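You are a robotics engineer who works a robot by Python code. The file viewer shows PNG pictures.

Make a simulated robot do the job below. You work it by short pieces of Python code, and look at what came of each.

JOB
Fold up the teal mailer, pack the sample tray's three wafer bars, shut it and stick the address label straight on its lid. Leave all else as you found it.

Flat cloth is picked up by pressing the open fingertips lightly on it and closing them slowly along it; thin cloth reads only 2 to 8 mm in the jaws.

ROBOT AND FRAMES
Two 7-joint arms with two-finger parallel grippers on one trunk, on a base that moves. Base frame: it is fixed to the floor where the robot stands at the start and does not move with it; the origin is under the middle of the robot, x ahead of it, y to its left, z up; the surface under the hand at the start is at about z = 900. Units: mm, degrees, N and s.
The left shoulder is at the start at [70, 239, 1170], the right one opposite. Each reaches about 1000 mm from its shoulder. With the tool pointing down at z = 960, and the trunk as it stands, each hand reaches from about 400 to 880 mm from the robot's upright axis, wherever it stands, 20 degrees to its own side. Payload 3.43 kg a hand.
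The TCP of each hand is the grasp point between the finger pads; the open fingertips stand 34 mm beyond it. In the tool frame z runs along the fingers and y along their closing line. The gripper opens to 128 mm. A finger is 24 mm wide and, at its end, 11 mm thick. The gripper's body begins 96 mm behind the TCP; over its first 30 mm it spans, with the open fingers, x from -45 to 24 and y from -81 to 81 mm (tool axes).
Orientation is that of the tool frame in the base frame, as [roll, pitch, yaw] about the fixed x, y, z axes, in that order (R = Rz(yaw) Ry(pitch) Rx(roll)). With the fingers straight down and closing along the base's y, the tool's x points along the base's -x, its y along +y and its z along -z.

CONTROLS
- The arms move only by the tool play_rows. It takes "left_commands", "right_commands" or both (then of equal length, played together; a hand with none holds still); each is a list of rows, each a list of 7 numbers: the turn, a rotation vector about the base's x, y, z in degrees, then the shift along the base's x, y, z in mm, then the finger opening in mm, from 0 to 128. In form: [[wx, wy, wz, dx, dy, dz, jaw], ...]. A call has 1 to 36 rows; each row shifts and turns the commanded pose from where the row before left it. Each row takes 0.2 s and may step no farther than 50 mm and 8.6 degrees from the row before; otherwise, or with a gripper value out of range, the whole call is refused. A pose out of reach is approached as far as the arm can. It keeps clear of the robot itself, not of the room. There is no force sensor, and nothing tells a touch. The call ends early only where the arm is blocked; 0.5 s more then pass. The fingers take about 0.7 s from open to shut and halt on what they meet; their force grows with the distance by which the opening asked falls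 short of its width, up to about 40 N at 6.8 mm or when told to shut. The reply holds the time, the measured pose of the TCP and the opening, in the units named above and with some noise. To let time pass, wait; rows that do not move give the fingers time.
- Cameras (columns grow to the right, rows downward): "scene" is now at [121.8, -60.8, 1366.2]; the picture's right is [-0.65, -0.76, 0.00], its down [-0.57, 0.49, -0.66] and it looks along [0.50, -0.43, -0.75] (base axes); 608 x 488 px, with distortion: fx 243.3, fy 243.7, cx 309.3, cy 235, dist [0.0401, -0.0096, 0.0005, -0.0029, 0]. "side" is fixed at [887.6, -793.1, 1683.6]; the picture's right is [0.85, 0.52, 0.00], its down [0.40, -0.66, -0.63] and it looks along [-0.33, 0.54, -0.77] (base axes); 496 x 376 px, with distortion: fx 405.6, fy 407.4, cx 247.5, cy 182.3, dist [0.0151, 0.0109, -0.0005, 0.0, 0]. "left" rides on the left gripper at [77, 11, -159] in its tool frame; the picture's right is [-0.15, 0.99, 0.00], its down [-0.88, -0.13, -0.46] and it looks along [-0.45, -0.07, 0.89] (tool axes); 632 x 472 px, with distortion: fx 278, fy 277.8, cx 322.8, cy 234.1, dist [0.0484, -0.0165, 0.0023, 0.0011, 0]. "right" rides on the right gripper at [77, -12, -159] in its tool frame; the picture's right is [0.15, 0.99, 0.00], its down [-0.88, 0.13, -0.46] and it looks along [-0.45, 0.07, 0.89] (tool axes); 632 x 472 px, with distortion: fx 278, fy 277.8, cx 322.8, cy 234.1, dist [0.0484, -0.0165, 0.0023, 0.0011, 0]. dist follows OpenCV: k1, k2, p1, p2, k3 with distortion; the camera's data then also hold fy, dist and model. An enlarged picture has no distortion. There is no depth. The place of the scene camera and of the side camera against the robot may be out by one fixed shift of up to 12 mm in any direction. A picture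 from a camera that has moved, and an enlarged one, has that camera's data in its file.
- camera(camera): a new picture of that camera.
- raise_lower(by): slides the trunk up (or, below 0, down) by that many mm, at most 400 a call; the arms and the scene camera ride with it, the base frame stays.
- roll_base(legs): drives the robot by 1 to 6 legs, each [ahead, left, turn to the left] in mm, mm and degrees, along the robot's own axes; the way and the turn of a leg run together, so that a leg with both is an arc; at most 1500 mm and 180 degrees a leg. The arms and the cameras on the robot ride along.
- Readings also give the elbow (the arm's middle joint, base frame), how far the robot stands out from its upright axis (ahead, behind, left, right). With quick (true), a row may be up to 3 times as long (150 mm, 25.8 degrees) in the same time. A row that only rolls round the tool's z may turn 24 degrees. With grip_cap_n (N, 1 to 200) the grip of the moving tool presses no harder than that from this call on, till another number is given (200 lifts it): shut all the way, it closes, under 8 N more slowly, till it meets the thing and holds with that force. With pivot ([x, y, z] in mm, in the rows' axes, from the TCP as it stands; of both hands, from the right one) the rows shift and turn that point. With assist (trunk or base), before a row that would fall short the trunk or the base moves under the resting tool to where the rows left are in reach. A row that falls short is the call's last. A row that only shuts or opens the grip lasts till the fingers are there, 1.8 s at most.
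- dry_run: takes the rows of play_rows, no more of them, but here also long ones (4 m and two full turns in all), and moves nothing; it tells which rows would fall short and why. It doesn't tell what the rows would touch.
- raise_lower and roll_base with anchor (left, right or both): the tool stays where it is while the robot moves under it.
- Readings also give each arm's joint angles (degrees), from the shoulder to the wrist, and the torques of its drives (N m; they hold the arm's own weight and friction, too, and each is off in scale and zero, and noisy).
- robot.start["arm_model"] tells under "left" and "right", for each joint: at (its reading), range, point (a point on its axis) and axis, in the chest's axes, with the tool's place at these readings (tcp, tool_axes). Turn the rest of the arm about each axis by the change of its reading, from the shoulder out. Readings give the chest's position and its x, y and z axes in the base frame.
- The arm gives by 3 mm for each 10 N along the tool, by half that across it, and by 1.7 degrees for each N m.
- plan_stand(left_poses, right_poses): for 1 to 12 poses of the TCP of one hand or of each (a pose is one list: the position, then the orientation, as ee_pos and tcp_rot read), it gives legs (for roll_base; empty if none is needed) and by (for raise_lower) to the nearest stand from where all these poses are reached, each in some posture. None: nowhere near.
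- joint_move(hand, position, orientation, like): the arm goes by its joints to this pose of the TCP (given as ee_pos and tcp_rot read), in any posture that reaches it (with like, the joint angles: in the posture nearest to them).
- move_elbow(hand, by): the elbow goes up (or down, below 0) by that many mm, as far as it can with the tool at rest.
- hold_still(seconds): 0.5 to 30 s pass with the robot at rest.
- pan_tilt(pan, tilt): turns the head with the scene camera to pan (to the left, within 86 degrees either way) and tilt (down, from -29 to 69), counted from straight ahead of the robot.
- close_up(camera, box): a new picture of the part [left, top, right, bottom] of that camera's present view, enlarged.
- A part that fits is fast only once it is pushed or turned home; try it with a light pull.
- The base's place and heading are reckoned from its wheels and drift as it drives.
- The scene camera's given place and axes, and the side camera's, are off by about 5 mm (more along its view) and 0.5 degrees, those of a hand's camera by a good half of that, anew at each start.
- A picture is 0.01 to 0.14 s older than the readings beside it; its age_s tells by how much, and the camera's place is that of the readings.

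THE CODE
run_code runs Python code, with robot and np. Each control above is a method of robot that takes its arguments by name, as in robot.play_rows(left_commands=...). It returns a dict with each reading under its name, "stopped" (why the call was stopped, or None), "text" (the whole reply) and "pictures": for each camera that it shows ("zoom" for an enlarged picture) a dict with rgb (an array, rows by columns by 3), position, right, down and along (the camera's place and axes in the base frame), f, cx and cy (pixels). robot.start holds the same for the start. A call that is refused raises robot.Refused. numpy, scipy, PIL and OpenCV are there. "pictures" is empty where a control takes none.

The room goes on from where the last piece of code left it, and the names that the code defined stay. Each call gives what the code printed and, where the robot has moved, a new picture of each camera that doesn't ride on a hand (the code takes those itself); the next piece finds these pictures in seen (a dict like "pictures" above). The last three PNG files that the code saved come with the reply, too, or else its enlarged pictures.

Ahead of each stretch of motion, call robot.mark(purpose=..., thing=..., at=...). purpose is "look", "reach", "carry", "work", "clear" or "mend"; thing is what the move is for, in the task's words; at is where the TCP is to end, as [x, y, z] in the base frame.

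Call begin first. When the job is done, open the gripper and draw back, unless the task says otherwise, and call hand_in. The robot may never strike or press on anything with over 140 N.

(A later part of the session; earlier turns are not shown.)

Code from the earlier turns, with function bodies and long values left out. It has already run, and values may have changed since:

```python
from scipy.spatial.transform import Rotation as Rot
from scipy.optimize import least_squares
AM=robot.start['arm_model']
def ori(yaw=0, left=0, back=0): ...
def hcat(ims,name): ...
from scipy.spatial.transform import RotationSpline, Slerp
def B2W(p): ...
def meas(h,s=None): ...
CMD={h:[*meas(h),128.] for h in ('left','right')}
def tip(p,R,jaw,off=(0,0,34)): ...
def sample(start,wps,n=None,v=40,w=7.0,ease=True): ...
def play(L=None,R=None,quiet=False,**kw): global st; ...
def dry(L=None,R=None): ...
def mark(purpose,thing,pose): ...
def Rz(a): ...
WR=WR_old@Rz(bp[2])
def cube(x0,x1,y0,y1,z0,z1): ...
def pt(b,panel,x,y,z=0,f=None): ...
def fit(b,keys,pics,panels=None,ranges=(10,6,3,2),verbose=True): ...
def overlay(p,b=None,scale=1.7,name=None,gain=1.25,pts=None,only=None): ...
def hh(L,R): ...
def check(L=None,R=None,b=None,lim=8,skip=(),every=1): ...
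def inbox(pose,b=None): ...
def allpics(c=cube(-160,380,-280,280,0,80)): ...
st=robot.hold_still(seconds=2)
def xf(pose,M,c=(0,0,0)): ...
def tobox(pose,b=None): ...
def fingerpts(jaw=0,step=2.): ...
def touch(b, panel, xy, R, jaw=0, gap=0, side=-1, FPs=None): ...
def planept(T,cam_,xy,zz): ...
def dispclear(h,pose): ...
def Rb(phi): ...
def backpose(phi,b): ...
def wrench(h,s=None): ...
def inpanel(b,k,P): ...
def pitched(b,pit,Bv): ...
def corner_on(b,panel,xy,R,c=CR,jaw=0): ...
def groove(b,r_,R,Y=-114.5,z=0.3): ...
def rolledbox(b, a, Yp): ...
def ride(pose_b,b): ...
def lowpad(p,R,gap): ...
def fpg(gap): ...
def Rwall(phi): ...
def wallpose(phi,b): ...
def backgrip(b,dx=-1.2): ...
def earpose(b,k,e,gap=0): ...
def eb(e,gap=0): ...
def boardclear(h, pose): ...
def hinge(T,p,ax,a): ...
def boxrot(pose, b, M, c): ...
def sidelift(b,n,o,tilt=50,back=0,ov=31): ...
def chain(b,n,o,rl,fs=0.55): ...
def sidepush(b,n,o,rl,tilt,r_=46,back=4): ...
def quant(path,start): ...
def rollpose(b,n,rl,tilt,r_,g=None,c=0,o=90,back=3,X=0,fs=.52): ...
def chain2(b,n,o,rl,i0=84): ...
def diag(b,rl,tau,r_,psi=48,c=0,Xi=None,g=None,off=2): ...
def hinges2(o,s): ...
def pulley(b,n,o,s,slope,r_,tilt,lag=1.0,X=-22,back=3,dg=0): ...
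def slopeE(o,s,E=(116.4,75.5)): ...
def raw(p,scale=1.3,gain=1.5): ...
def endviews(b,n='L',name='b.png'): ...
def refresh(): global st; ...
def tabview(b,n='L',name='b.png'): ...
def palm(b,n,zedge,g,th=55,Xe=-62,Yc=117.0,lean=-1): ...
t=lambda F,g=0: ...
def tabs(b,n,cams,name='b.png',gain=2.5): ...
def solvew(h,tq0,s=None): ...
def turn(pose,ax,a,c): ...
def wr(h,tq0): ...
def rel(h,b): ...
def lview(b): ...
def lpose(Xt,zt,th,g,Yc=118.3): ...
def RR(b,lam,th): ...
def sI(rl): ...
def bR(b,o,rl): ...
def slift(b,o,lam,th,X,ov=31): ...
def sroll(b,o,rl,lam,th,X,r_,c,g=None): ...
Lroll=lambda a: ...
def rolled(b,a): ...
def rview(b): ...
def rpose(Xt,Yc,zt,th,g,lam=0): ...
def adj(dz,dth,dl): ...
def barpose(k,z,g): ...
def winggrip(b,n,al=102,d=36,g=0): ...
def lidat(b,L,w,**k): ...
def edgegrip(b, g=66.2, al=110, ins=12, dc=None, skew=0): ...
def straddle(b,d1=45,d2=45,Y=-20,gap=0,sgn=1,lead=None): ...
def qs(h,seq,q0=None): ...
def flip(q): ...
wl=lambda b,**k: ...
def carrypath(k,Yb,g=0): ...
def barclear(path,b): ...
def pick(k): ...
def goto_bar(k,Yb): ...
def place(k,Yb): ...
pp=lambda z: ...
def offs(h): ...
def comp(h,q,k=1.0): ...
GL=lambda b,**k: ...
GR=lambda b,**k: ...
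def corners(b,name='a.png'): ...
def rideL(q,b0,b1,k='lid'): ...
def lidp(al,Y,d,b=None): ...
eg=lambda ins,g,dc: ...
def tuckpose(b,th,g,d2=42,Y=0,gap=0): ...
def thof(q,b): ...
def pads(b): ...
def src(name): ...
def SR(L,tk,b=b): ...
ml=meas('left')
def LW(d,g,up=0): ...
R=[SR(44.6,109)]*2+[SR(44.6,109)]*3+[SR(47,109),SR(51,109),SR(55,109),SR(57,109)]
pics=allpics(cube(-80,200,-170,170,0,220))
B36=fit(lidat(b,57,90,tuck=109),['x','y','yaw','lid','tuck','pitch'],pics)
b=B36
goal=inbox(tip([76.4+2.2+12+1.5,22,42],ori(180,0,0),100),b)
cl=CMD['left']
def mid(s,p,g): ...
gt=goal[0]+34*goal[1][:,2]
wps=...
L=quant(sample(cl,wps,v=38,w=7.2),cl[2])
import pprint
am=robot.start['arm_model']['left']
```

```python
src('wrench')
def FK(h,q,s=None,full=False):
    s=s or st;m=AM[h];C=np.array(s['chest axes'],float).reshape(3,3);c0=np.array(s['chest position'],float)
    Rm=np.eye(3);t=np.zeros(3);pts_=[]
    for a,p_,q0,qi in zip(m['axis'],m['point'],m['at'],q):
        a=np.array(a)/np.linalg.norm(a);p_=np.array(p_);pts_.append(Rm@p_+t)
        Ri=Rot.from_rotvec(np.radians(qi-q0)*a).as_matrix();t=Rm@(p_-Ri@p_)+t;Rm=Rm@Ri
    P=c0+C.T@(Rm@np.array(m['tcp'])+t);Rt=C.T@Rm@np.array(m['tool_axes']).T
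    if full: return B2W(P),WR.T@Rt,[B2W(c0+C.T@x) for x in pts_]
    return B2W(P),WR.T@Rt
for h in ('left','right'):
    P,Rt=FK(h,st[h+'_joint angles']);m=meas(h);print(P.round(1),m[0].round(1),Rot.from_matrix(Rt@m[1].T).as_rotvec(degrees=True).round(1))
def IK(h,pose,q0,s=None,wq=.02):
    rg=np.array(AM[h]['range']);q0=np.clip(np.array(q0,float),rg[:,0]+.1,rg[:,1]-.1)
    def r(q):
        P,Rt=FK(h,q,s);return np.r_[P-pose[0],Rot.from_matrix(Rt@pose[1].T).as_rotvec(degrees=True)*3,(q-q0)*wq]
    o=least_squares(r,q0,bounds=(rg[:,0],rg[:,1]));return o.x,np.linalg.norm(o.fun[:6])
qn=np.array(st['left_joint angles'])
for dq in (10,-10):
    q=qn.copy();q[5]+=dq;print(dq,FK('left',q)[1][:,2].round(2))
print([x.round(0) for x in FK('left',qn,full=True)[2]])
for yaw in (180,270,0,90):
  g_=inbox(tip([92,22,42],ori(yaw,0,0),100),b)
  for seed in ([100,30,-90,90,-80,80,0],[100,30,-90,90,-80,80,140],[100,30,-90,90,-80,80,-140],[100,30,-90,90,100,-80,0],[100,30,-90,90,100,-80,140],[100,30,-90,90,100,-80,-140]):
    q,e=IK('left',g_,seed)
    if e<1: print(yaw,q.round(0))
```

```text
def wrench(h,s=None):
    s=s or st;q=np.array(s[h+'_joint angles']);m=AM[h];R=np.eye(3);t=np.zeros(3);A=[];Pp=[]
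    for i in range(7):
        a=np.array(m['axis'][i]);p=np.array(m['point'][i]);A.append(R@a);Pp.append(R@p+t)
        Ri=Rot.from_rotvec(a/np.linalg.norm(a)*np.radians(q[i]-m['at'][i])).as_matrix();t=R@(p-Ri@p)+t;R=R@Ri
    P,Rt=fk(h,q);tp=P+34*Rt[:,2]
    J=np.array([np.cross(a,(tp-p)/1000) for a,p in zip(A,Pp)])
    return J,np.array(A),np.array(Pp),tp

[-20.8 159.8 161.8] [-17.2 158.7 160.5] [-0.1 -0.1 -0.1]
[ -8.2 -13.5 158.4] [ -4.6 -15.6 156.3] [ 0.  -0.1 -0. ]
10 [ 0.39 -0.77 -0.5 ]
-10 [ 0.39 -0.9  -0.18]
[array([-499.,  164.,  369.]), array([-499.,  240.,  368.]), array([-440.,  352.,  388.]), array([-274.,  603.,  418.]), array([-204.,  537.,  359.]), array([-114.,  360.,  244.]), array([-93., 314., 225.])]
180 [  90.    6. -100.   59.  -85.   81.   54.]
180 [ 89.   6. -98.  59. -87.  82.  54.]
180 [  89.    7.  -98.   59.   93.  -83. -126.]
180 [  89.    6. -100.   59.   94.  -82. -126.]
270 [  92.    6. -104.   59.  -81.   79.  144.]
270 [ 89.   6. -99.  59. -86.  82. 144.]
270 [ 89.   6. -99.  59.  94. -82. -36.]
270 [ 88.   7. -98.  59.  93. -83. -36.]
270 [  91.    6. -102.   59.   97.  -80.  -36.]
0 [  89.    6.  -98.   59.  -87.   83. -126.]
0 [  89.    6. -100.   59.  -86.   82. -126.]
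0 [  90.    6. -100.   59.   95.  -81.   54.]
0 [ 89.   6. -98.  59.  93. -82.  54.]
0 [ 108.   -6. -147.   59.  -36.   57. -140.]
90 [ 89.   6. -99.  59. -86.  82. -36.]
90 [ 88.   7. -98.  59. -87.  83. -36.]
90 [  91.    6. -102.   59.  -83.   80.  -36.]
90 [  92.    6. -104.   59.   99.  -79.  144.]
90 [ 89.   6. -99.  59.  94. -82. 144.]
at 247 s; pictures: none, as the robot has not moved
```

```python
qg,_=IK('left',goal,[100,30,-90,90,-80,80,0])
dRc=cl[1]@FK('left',qn)[1].T
def jm(s,s6=None,s7=None):
    q=qn+(qg-qn)*s
    if s6 is not None: q[5]=qn[5]+(qg[5]-qn[5])*s6
    if s7 is not None: q[6]=qn[6]+(qg[6]-qn[6])*s7
    return FK('left',q)
for s in (0,.1,.25,.5,.75,.9,1): P,Rt=jm(s);print(s,(P+34*Rt[:,2]).round(0),Rt[:,2].round(2),Rt[:,0].round(2))
def mid2(s,s6,p,g): return tip(p,jm(s,s6)[1],g)
wps=[mid2(.05,.15,[12,140,148],84),mid2(.25,.4,[62,140,155],88),mid2(.6,.7,[130,100,150],96),mid2(.92,.95,[gt[0]+14,gt[1]+14,120],100),mid(1,gt+[9,0,35],100),mid(1,gt+[3,0,6],100),goal]
L=quant(sample(cl,wps,v=38,w=7.2),cl[2]);print(len(L))
check(L,None,b,10);dry(L,None)
print([boardclear('left',q) for q in L])
print([hh(q,CMD['right']) for q in L])
```

```text
0 [ -7. 131. 150.] [ 0.4  -0.85 -0.35] [ 0.59  0.53 -0.61]
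0.1 [ 45. 137. 117.] [ 0.42 -0.76 -0.49] [ 0.65  0.63 -0.42]
0.25 [114. 142.  83.] [ 0.45 -0.6  -0.66] [ 0.71  0.69 -0.14]
0.5 [193. 127.  55.] [ 0.43 -0.34 -0.84] [0.8  0.57 0.18]
0.75 [209.  82.  44.] [ 0.28 -0.13 -0.95] [0.92 0.33 0.23]
0.9 [187.  42.  42.] [ 0.13 -0.04 -0.99] [0.98 0.16 0.12]
1 [159.  13.  42.] [ 0. -0. -1.] [ 1.    0.04 -0.  ]
20
18 L {'B': (9.7, 'f-')} R {} hh 93.2
19 L {'B': (4.1, 'f+'), 'lid': (5.1, 'f+')} R {} hh 86.7
every row is in reach
[262.6, 256.1, 248.9, 243.1, 236.5, 229.1, 220.7, 212.9, 206.4, 200.8, 195.9, 184.9, 175.6, 165.3, 157.8, 155.7, 157.2, 159.4, 157.0, 157.5]
[129.0, 129.6, 128.8, 126.3, 124.2, 122.8, 122.4, 122.0, 113.0, 95.9, 81.6, 73.5, 74.9, 76.9, 83.5, 93.2, 99.3, 103.2, 93.2, 86.7]
at 247 s; pictures: scene, side
```

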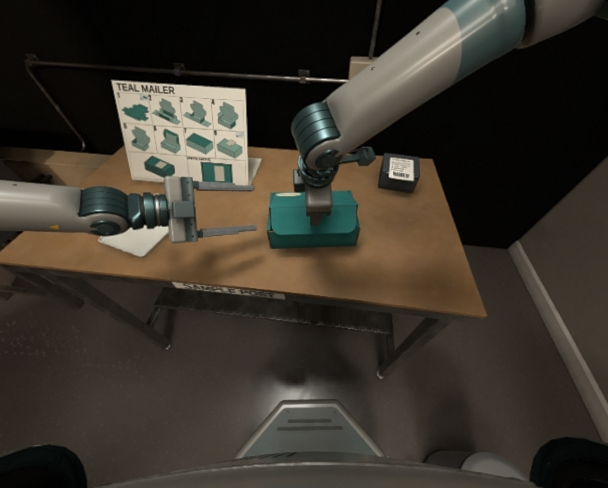

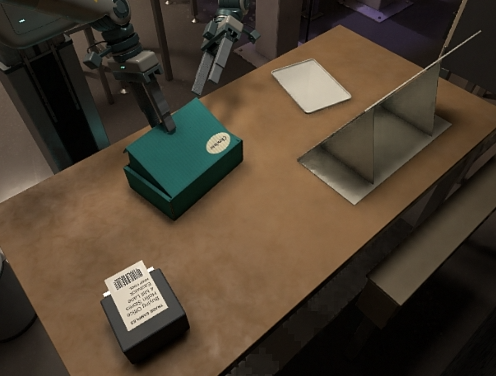

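```python
goal=inbox(tip([90,22,42],ori(180,0,0),100),b);gt=goal[0]+34*goal[1][:,2]
wps=[mid2(.05,.15,[12,140,148],84),mid2(.25,.4,[62,140,155],88),mid2(.6,.7,[130,100,150],96),mid2(.92,.95,[gt[0]+16,gt[1]+14,120],100),mid(1,gt+[11,0,35],100),mid(1,gt+[4,0,6],100),goal]
L=quant(sample(cl,wps,v=38,w=7.2),cl[2])
check(L,None,b,8)
mark('mend','mailer slid away: backstop its back wall with the left fingers',L[-1])
play(L,None)
pics=allpics(cube(-60,220,-170,170,0,200))
B37=fit(B36,['x','y','yaw','lid','tuck','pitch'],pics)
hcat([overlay(pics[0],B37,1.3,gain=1.6),overlay(pics[3],B37,1.3,gain=1.6)],'a.png')
hcat([overlay(pics[1],B37,1.6,gain=1.4),overlay(pics[2],B37,1.3,gain=1.3)],'b.png')
pads(B37);rel('left',B37);rel('right',B37)
```

```text
19 L {'B': (2.0, 'f+'), 'lid': (3.0, 'f+')} R {} hh 84.7
EXTRA ["left joints allow a turn about the tool's z of: [220.0, -130.0]"]
t 252.4
left tip [158.4  10.3  38.1] meas-cmd [ 0.8 -1.6 -3.9] rot [-1.4 -0.4  0.8] gap 99.9 q [  98    5 -118   62  -69   69   54] tq [31.4  1.9  5.9 -3.2  0.  -0.2  0. ]
right tip [  6.1 -16.8 125.8] meas-cmd [-1.1  0.8  1.3] rot [-0.3  0.4 -0.2] gap 49.7 q [ 120   11 -124  118   81  -57   15] tq [21.5  2.1  7.2 -3.5 -0.4 -0.5  0.1]
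{'x': (74.0, 0.6), 'y': (-12.8, 0.2), 'yaw': (2.5, 0.1), 'lid': (62.2, 0.3), 'tuck': (71.8, 0.5), 'pitch': (-1.8, 0.4)} n [11, 33, 72, 28] med 0.2
near [337.9  -0.8  -5.6] far [282.1  -0.9  -2.6]
left pads [85.  69.4 36.9] [ 85.7 -30.5  39.3] z [ 0.01 -0.02 -1.  ] y [ 0.01 -1.    0.02] edge [108.6  22.8 168.2]
right pads [-45.   -1.1 135.1] [-91.   -1.  116.5] z [ 0.38 -0.   -0.93] y [-0.93  0.   -0.38] edge [-116.8  -24.5  246.4]
at 252 s; pictures: scene, side, a.png, b.png
```

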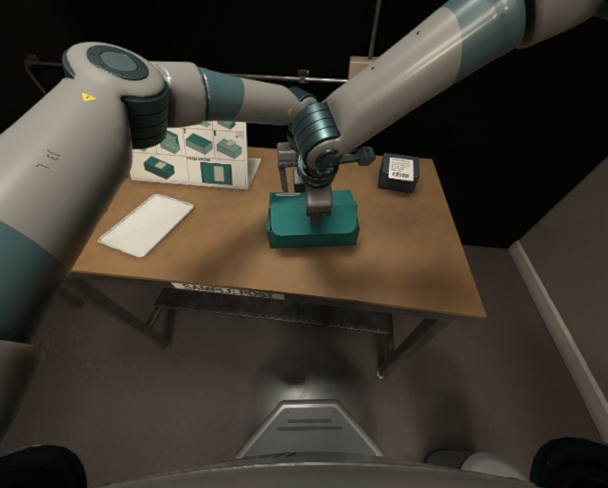

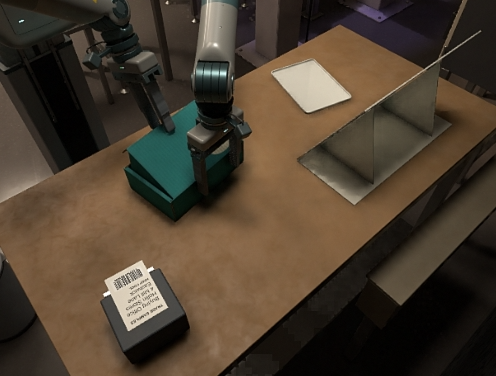

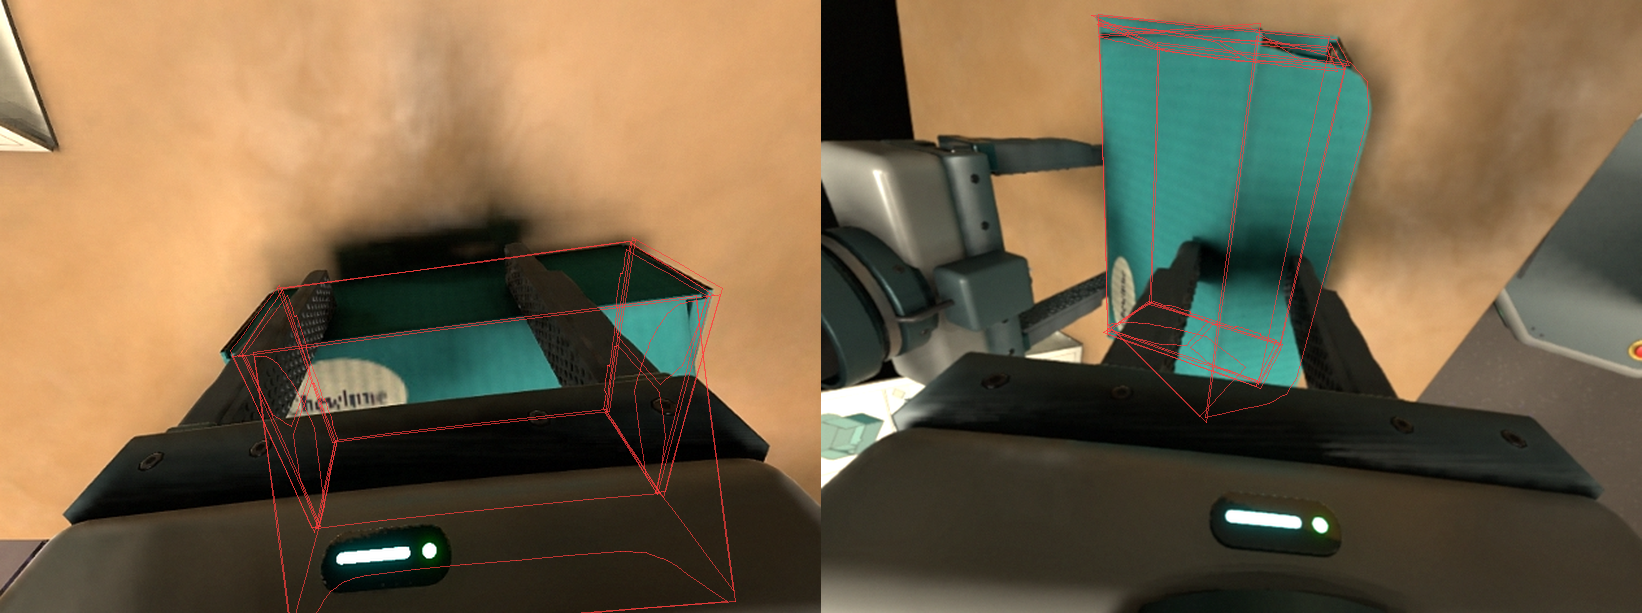

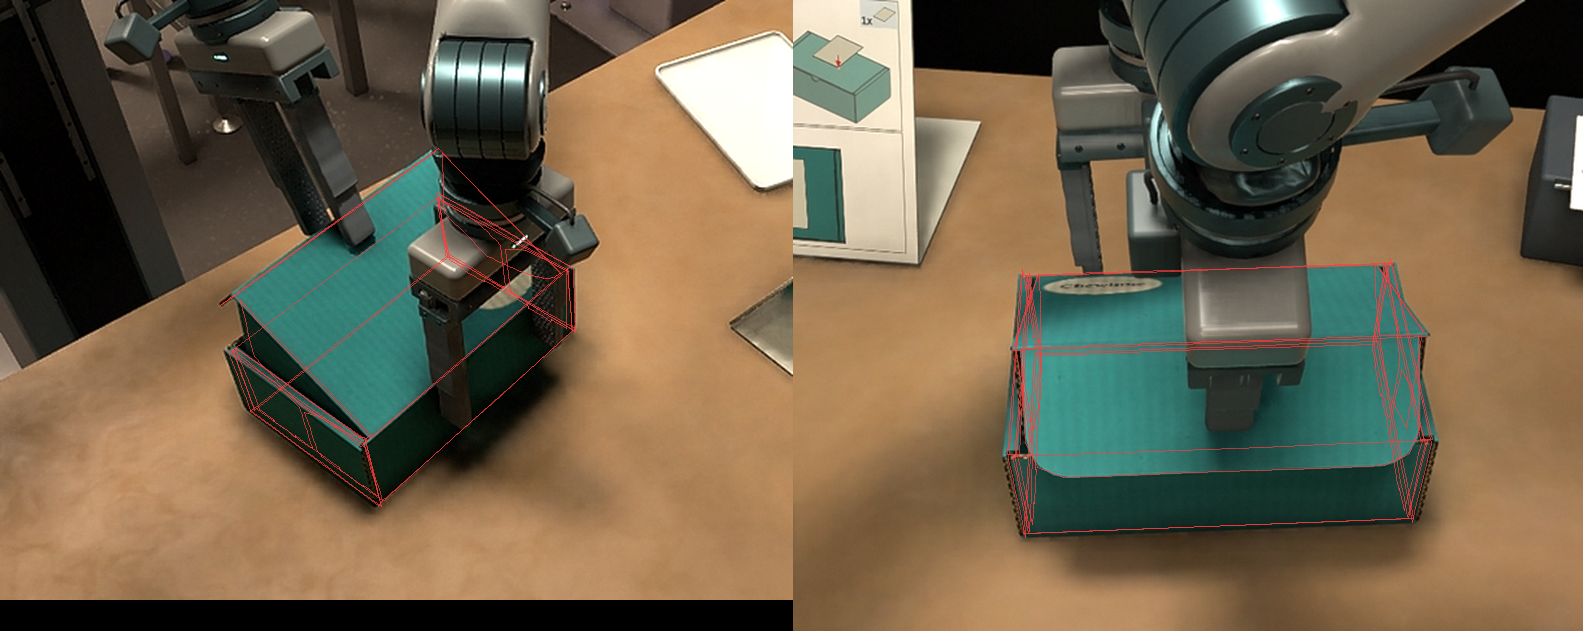

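```python
b=B37;BOX=dict(b);Mb=Rz(b['yaw']);c=CMD['right']
tqR0=np.array(st['right_joint torques']);tqL0=np.array(st['left_joint torques'])
R=[[c[0]+Mb@np.array(d,float),c[1],c[2]] for d in ([5,0,2.5],[14,0,5.5],[24,0,7],[31,0,7],[33,0,7])]
mark('work','tuck of the lid: bend it in over the front wall',R[-1])
play(None,R,grip_cap_n=30)
pics=allpics(cube(-60,220,-170,170,0,200))
B38=fit(dict(B37,lid=56,tuck=106,pitch=-1),['x','y','yaw','lid','tuck','pitch','z'],pics)
hcat([overlay(pics[0],B38,1.3,gain=1.6),overlay(pics[3],B38,1.3,gain=1.6)],'a.png')
hcat([overlay(pics[1],B38,1.6,gain=1.4),overlay(pics[2],B38,1.3,gain=1.3)],'b.png')
pads(B38);rel('left',B38);rel('right',B38);print(inpanel(B38,'base',pt(B38,'tuck',369,0,-2.2)));wr('right',tqR0)
```

```text
EXTRA ["right joints allow a turn about the tool's z of: [170.0, -180.0]"]
t 253.8
left tip [161.7  10.4  39.7] meas-cmd [ 3.9 -1.5 -2.3] rot [-1.3 -0.7  0.8] gap 99.9 q [  98    5 -118   62  -69   69   54] tq [30.2  0.9  6.  -1.5  0.8  0.4  0.1]
right tip [ 39.8 -15.5 130. ] meas-cmd [-0.2  0.6 -1.4] rot [-0.3  0.7  0. ] gap 50.6 q [ 119   12 -124  112   84  -57    8] tq [22.6  2.3  7.3 -6.4 -1.3 -0.3  0.1]
{'x': (75.7, 0.3), 'y': (-12.7, 0.2), 'yaw': (3.2, 0.1), 'lid': (49.9, 0.2), 'tuck': (98.5, 0.4), 'pitch': (-1.7, 0.2), 'z': (1.4, 0.5)} n [12, 46, 85, 35] med 0.3
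near [349.6  -0.3  10. ] far [255.3  -0.9   3.2]
left pads [87.5 68.1 38.6] [ 86.8 -31.8  40.8] z [ 0.01 -0.02 -1.  ] y [-0.01 -1.    0.02] edge [109.8  20.9 169.9]
right pads [-12.4  -1.1 139.4] [-59.4  -0.6 120.7] z [ 0.37 -0.01 -0.93] y [-0.93  0.01 -0.37] edge [-84.3 -23.8 250.9]
[-76.28   0.   108.26]
F [-6.9 -2.8 -0.1] M about tip [ 0.55 -0.62  0.17] offset [-10.  20. 105.]
at 254 s; pictures: scene, side, a.png, b.png
```

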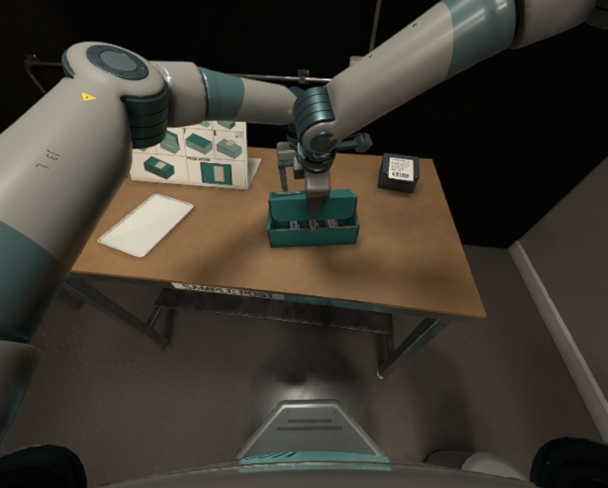

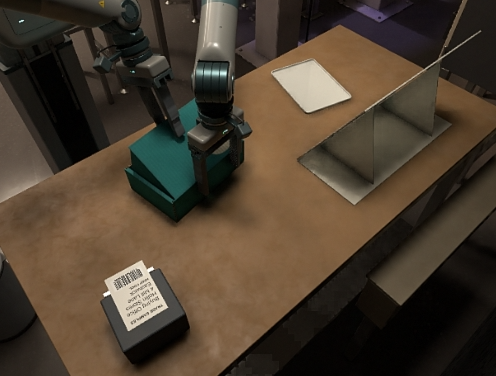

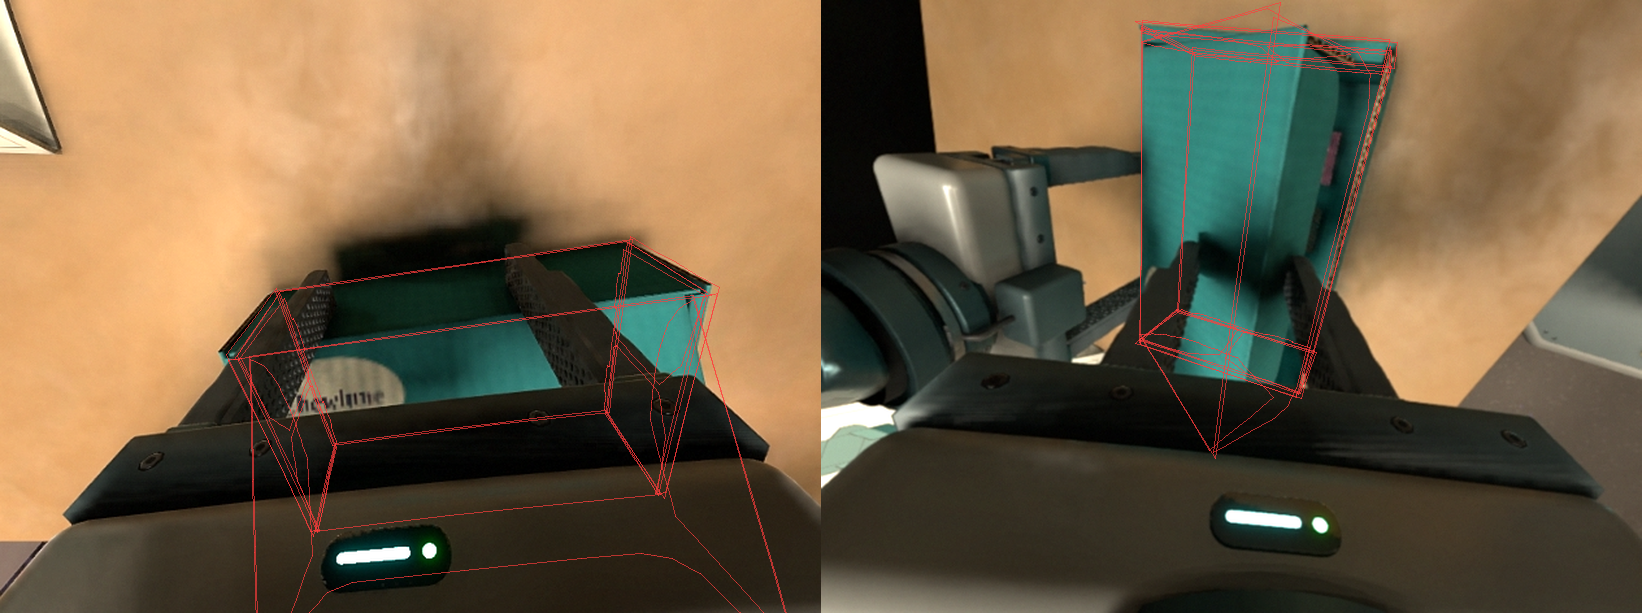

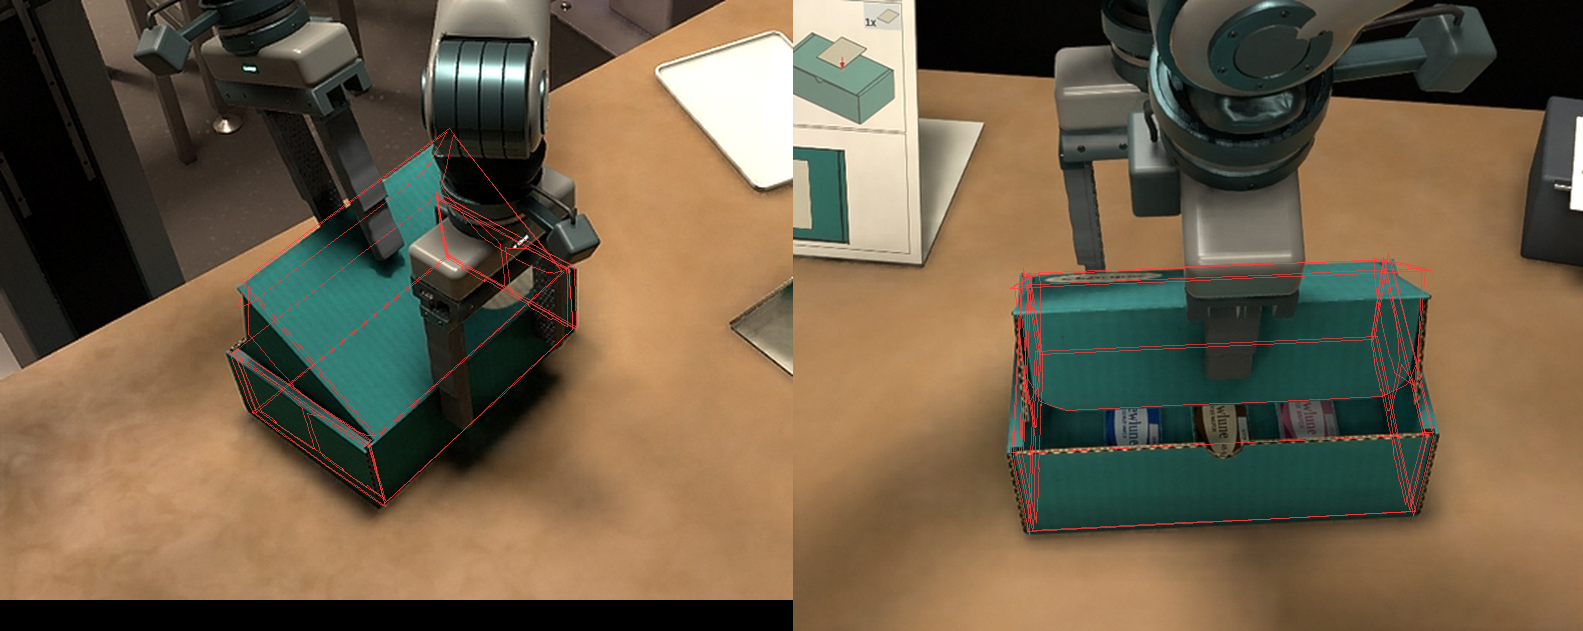

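```python
B38=fit(dict(B37,lid=59,tuck=116,pitch=-1.5),['x','y','yaw','lid','tuck','pitch','z'],pics,ranges=(6,4,3,2))
hcat([overlay(pics[0],B38,1.3,gain=1.6),overlay(pics[3],B38,1.3,gain=1.6)],'a.png')
hcat([overlay(pics[1],B38,1.6,gain=1.4),overlay(pics[2],B38,1.3,gain=1.3)],'b.png')
pads(B38);print(inpanel(B38,'base',pt(B38,'tuck',369,0,-2.2)))
```

```text
{'x': (75.4, 0.3), 'y': (-12.6, 0.2), 'yaw': (3.3, 0.1), 'lid': (55.5, 0.3), 'tuck': (116.9, 0.4), 'pitch': (-1.4, 0.2), 'z': (0.8, 0.6)} n [12, 42, 90, 35] med 0.28
near [337.   -0.4  -4.6] far [256.   -1.   -7.1]
[-57.64  -0.    87.05]
at 254 s; pictures: a.png, b.png
```

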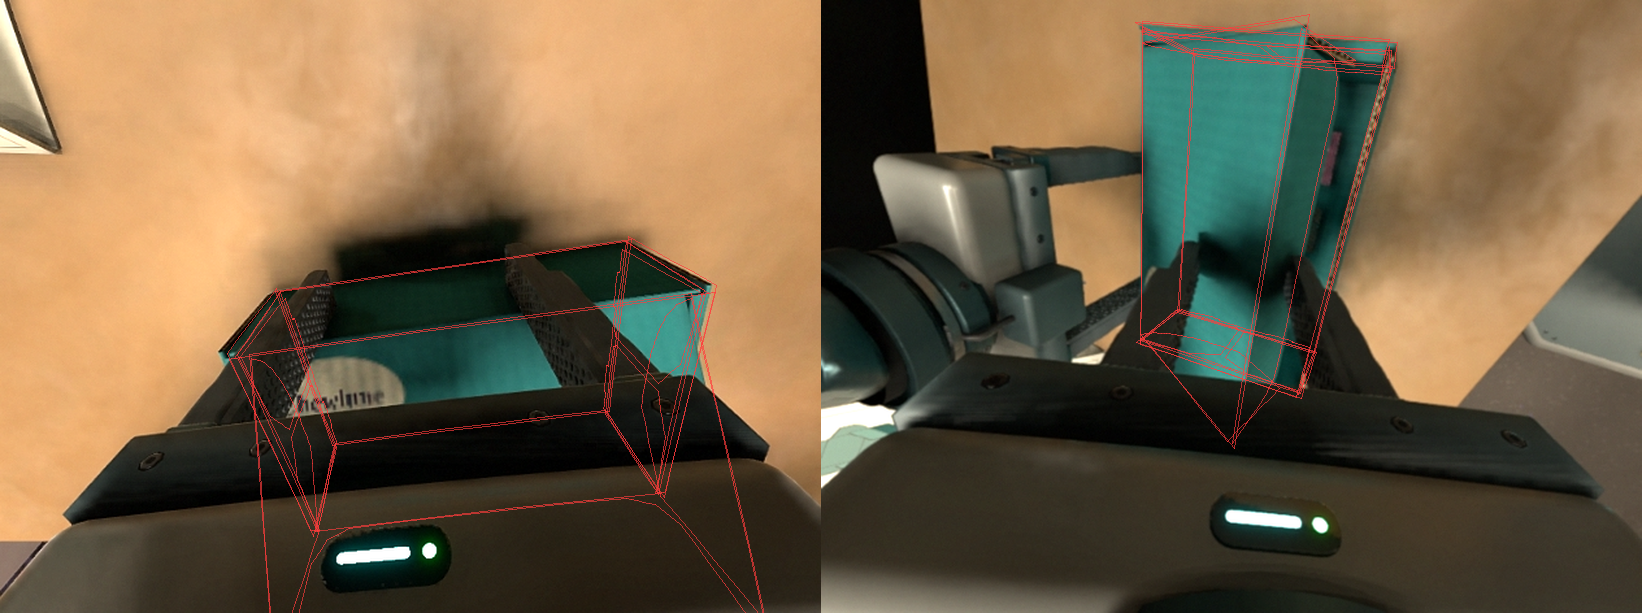

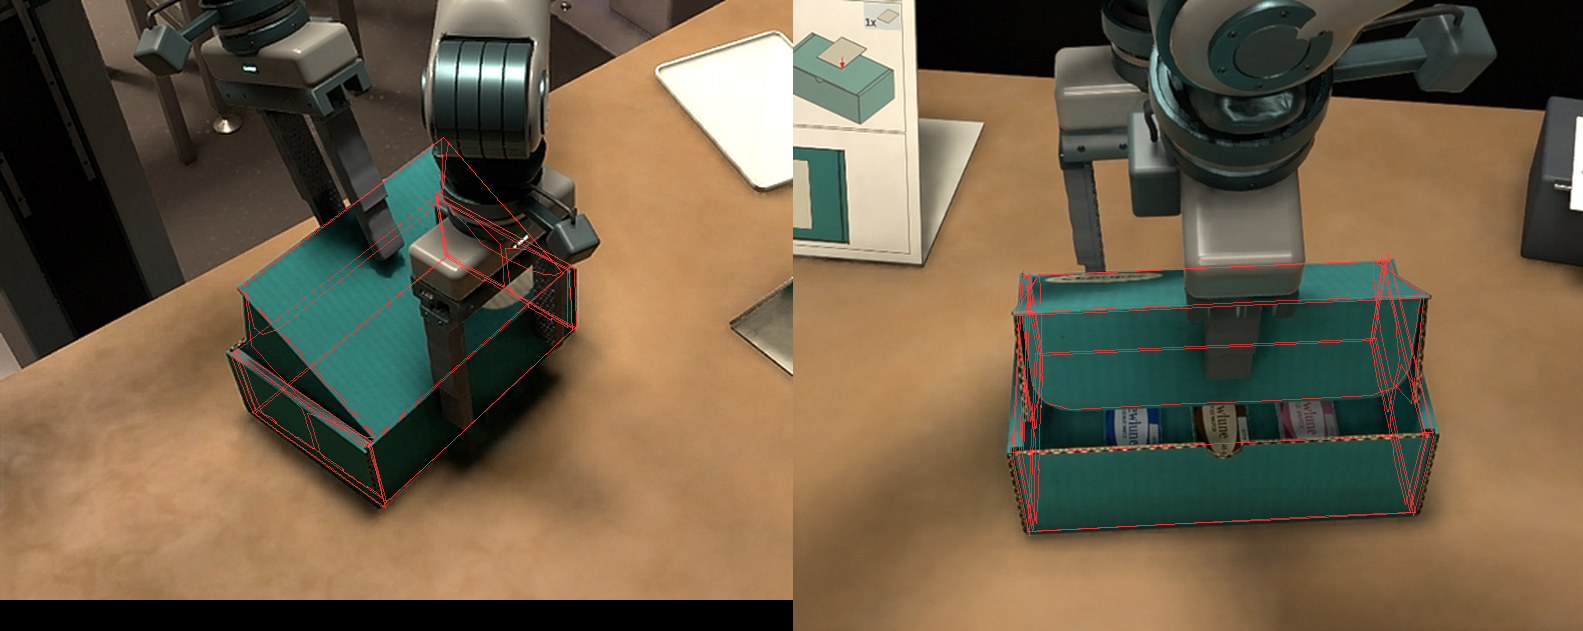

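```python
b=B38;BOX=dict(b);c=CMD['right'];Mb=Rz(b['yaw'])
near0=c[0]+c[1]@[0,c[2]/2,34]
Pn=lambda bb:pt(bb,'tuck',337,0,-2.2)
R=[];bs=[]
for dl,tk in ((2,116.5),(6,115.5),(10,114),(13.5,113),(15,112.5)):
    bb=dict(b,lid=b['lid']+dl,tuck=tk);bs.append(bb)
    R.append([c[0]+Pn(bb)-Pn(b),c[1],c[2]])
    far=R[-1][0]+c[1]@[0,-c[2]/2,34]+(meas('right')[0]-c[0]);print(dl,(Pn(bb)-Pn(b)).round(1),inpanel(bb,'lid',far).round(1),inpanel(bb,'base',pt(bb,'tuck',369,0,-2.2)).round(1))
check(None,R,bs,10,('lid','tuck'))
```

```text
2 [-1.6 -0.1 -4.5] [255.1  -0.9  -6.2] [-58.5  -0.   82.5]
6 [ -4.6  -0.2 -13.8] [253.1  -0.9  -3.8] [-60.   -0.   73.2]
10 [ -7.2  -0.4 -23.3] [251.5  -0.9  -1.1] [-61.4  -0.   63.7]
13.5 [ -8.7  -0.4 -31.7] [250.1  -0.9   1.3] [-61.7   0.   55.4]
15 [ -9.2  -0.5 -35.4] [249.5  -0.9   2.3] [-61.8  -0.   51.8]
4 L {} R {'F': (6.7, 'f+')} hh 67.6
at 254 s; pictures: none, as the robot has not moved
```

```python
R=R[:3]+[[R[3][0]+[0,0,1.5],c[1],c[2]],[R[4][0]+[0,0,2],c[1],c[2]]]
mark('work','lid of the mailer: lower the tuck into the box',R[-1])
play(None,R,grip_cap_n=30)
pics=allpics(cube(-60,220,-170,170,0,200))
B39=fit(dict(B38,lid=69,tuck=112),['x','y','yaw','lid','tuck','pitch','z'],pics,ranges=(6,4,3,2))
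hcat([overlay(pics[0],B39,1.3,gain=1.6),overlay(pics[3],B39,1.3,gain=1.6)],'a.png')
hcat([overlay(pics[1],B39,1.6,gain=1.4),overlay(pics[2],B39,1.3,gain=1.3)],'b.png')
pads(B39);rel('right',B39);print(inpanel(B39,'base',pt(B39,'tuck',369,0,-2.2)));wr('right',tqR0)
```

```text
EXTRA ["right joints allow a turn about the tool's z of: [170.0, -190.0]"]
t 255.4
left tip [161.1  10.5  39.6] meas-cmd [ 3.4 -1.4 -2.4] rot [-1.3 -0.7  0.7] gap 99.9 q [  98    5 -118   62  -69   69   54] tq [29.9  0.9  5.8 -2.4  0.6  0.4  0. ]
right tip [ 32.6 -15.8  98.9] meas-cmd [1.4 0.9 0.7] rot [-0.4 -0.2 -0.1] gap 50.6 q [ 117   10 -126  114   78  -56   14] tq [20.6  1.6  5.9 -4.  -0.2 -0.4  0.1]
{'x': (74.4, 0.4), 'y': (-12.4, 0.2), 'yaw': (3.2, 0.1), 'lid': (71.9, 0.8), 'tuck': (120.0, 0.9), 'pitch': (-1.3, 0.3), 'z': (-0.3, 0.8)} n [12, 36, 96, 21] med 0.36
near [328.5  -0.7  -4.2] far [248.3  -1.2  -6. ]
right pads [-18.6  -1.4 108.6] [-65.3  -0.8  89.2] z [ 0.38 -0.01 -0.92] y [-0.92  0.01 -0.38] edge [-92.2 -23.7 219.1]
[-52.3    0.    49.71]
F [-2.5 -1.3  2.5] M about tip [ 0.64 -0.45  0.17] offset [ 65. 145. 138.]
at 255 s; pictures: scene, side, a.png, b.png
```

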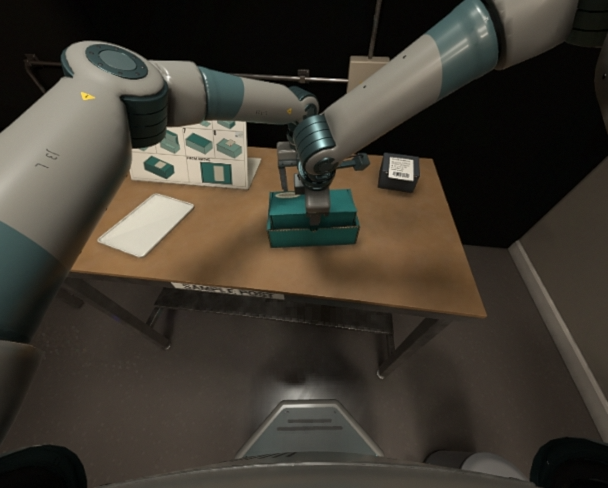

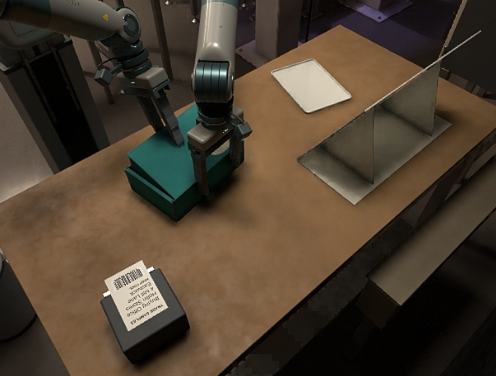

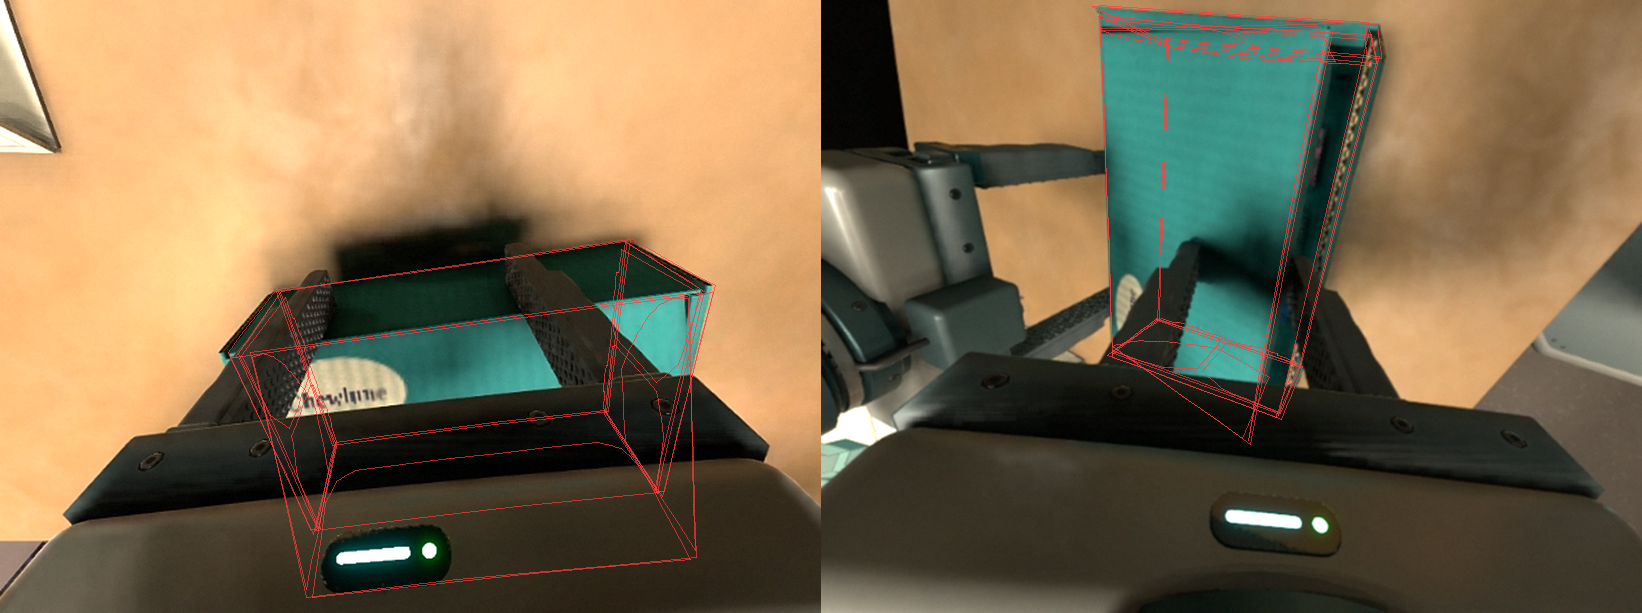

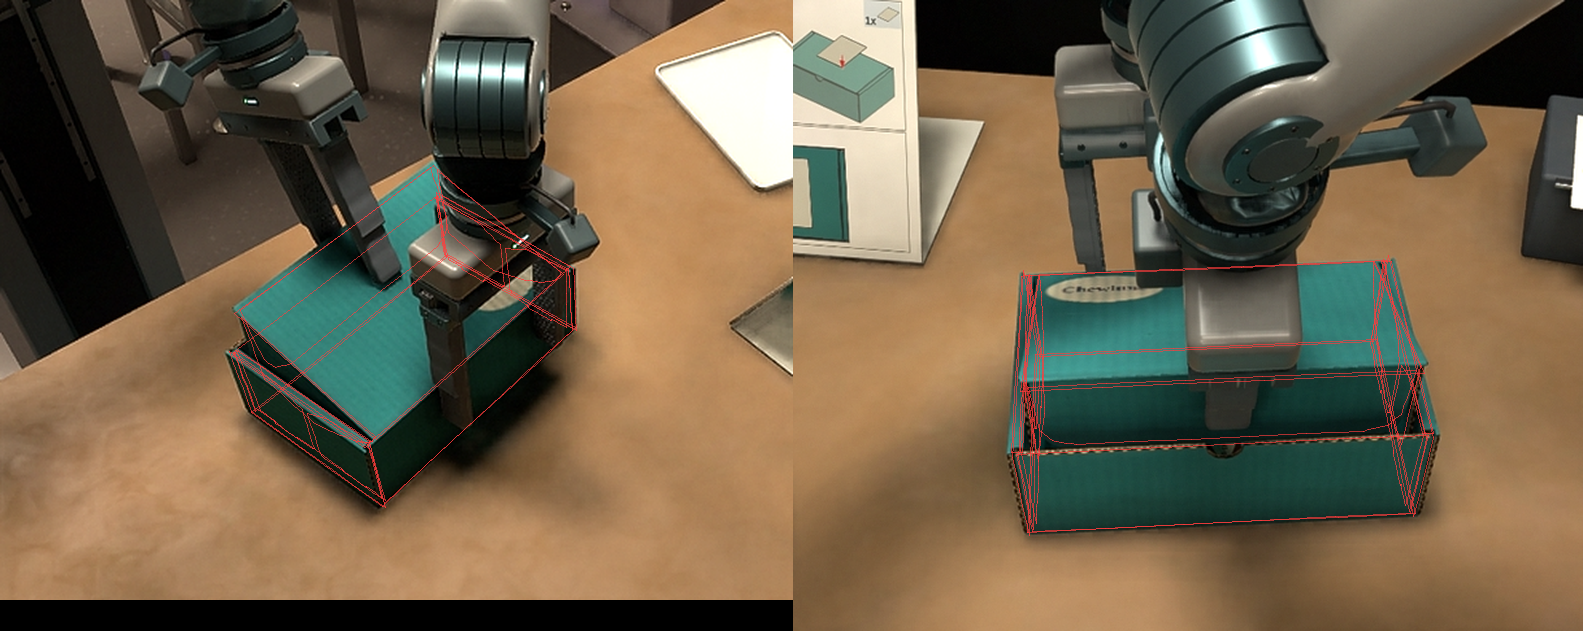

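```python
b=dict(B39,lid=69.5,tuck=113);BOX=dict(b);c=CMD['right'];Mb=Rz(b['yaw'])
far0=c[0]+c[1]@[0,-c[2]/2,34]
def FP_(dx,dz,g): return tip(far0+Mb@np.array([dx,0,dz]),c[1],g,(0,-g/2,34))
R=[FP_(0,1,66),FP_(0,0,84),FP_(-1.5,-5,84),FP_(-3.5,-14,84),FP_(-4.5,-23,84),FP_(-5,-30,84),FP_(-5,-33,84)]
check(None,R,[dict(b,lid=l,tuck=92) for l in (69.5,70,73,78,83,87,89)],8,('lid','tuck'))
tq1=np.array(st['right_joint torques'])
mark('work','lid of the mailer: press it shut',R[-1])
play(None,R,grip_cap_n=30)
pics=allpics(cube(-60,220,-170,170,0,200))
B40=fit(dict(B39,lid=88.5,tuck=92,pitch=0,z=0),['x','y','yaw','lid'],pics,ranges=(6,4,3,2))
hcat([overlay(pics[0],None,1.3,gain=1.6),overlay(pics[3],None,1.3,gain=1.6)],'a.png')
hcat([overlay(pics[1],None,1.6,gain=1.4),overlay(pics[2],None,1.3,gain=1.3)],'b.png')
pads(B40);rel('right',B40);wr('right',tq1)
```

```text
EXTRA ["right joints allow a turn about the tool's z of: [180.0, -200.0]"]
t 257.2
left tip [158.4  11.4  40.6] meas-cmd [ 0.8 -0.5 -1.4] rot [-1.4 -0.4  0.7] gap 99.9 q [  98    5 -118   62  -69   69   54] tq [31.   1.6  5.9 -3.4  0.1 -0.1  0. ]
right tip [ 11.3 -16.5  59.7] meas-cmd [1.  1.  1.1] rot [-0.2  0.1 -0.2] gap 84.0 q [ 113    9 -128  117   71  -56   21] tq [19.9  0.6  6.3 -1.6  0.2 -0.2  0.1]
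{'x': (63.7, 0.2), 'y': (-11.3, 0.2), 'yaw': (2.9, 0.1), 'lid': (85.4, 0.5)} n [11, 28, 37, 49] med 0.38
near [341.8  -2.  -18.4] far [240.   -2.8   4.9]
right pads [-13.7  -2.9  75.7] [-91.4  -2.1  43.8] z [ 0.38 -0.01 -0.93] y [-0.93  0.01 -0.38] edge [-102.2  -25.8  180.1]
F [ 6.5  0.8 -0.4] M about tip [-0.18  1.07 -0.05] offset [ 10.   9. 165.]
at 257 s; pictures: scene, side, a.png, b.png
```

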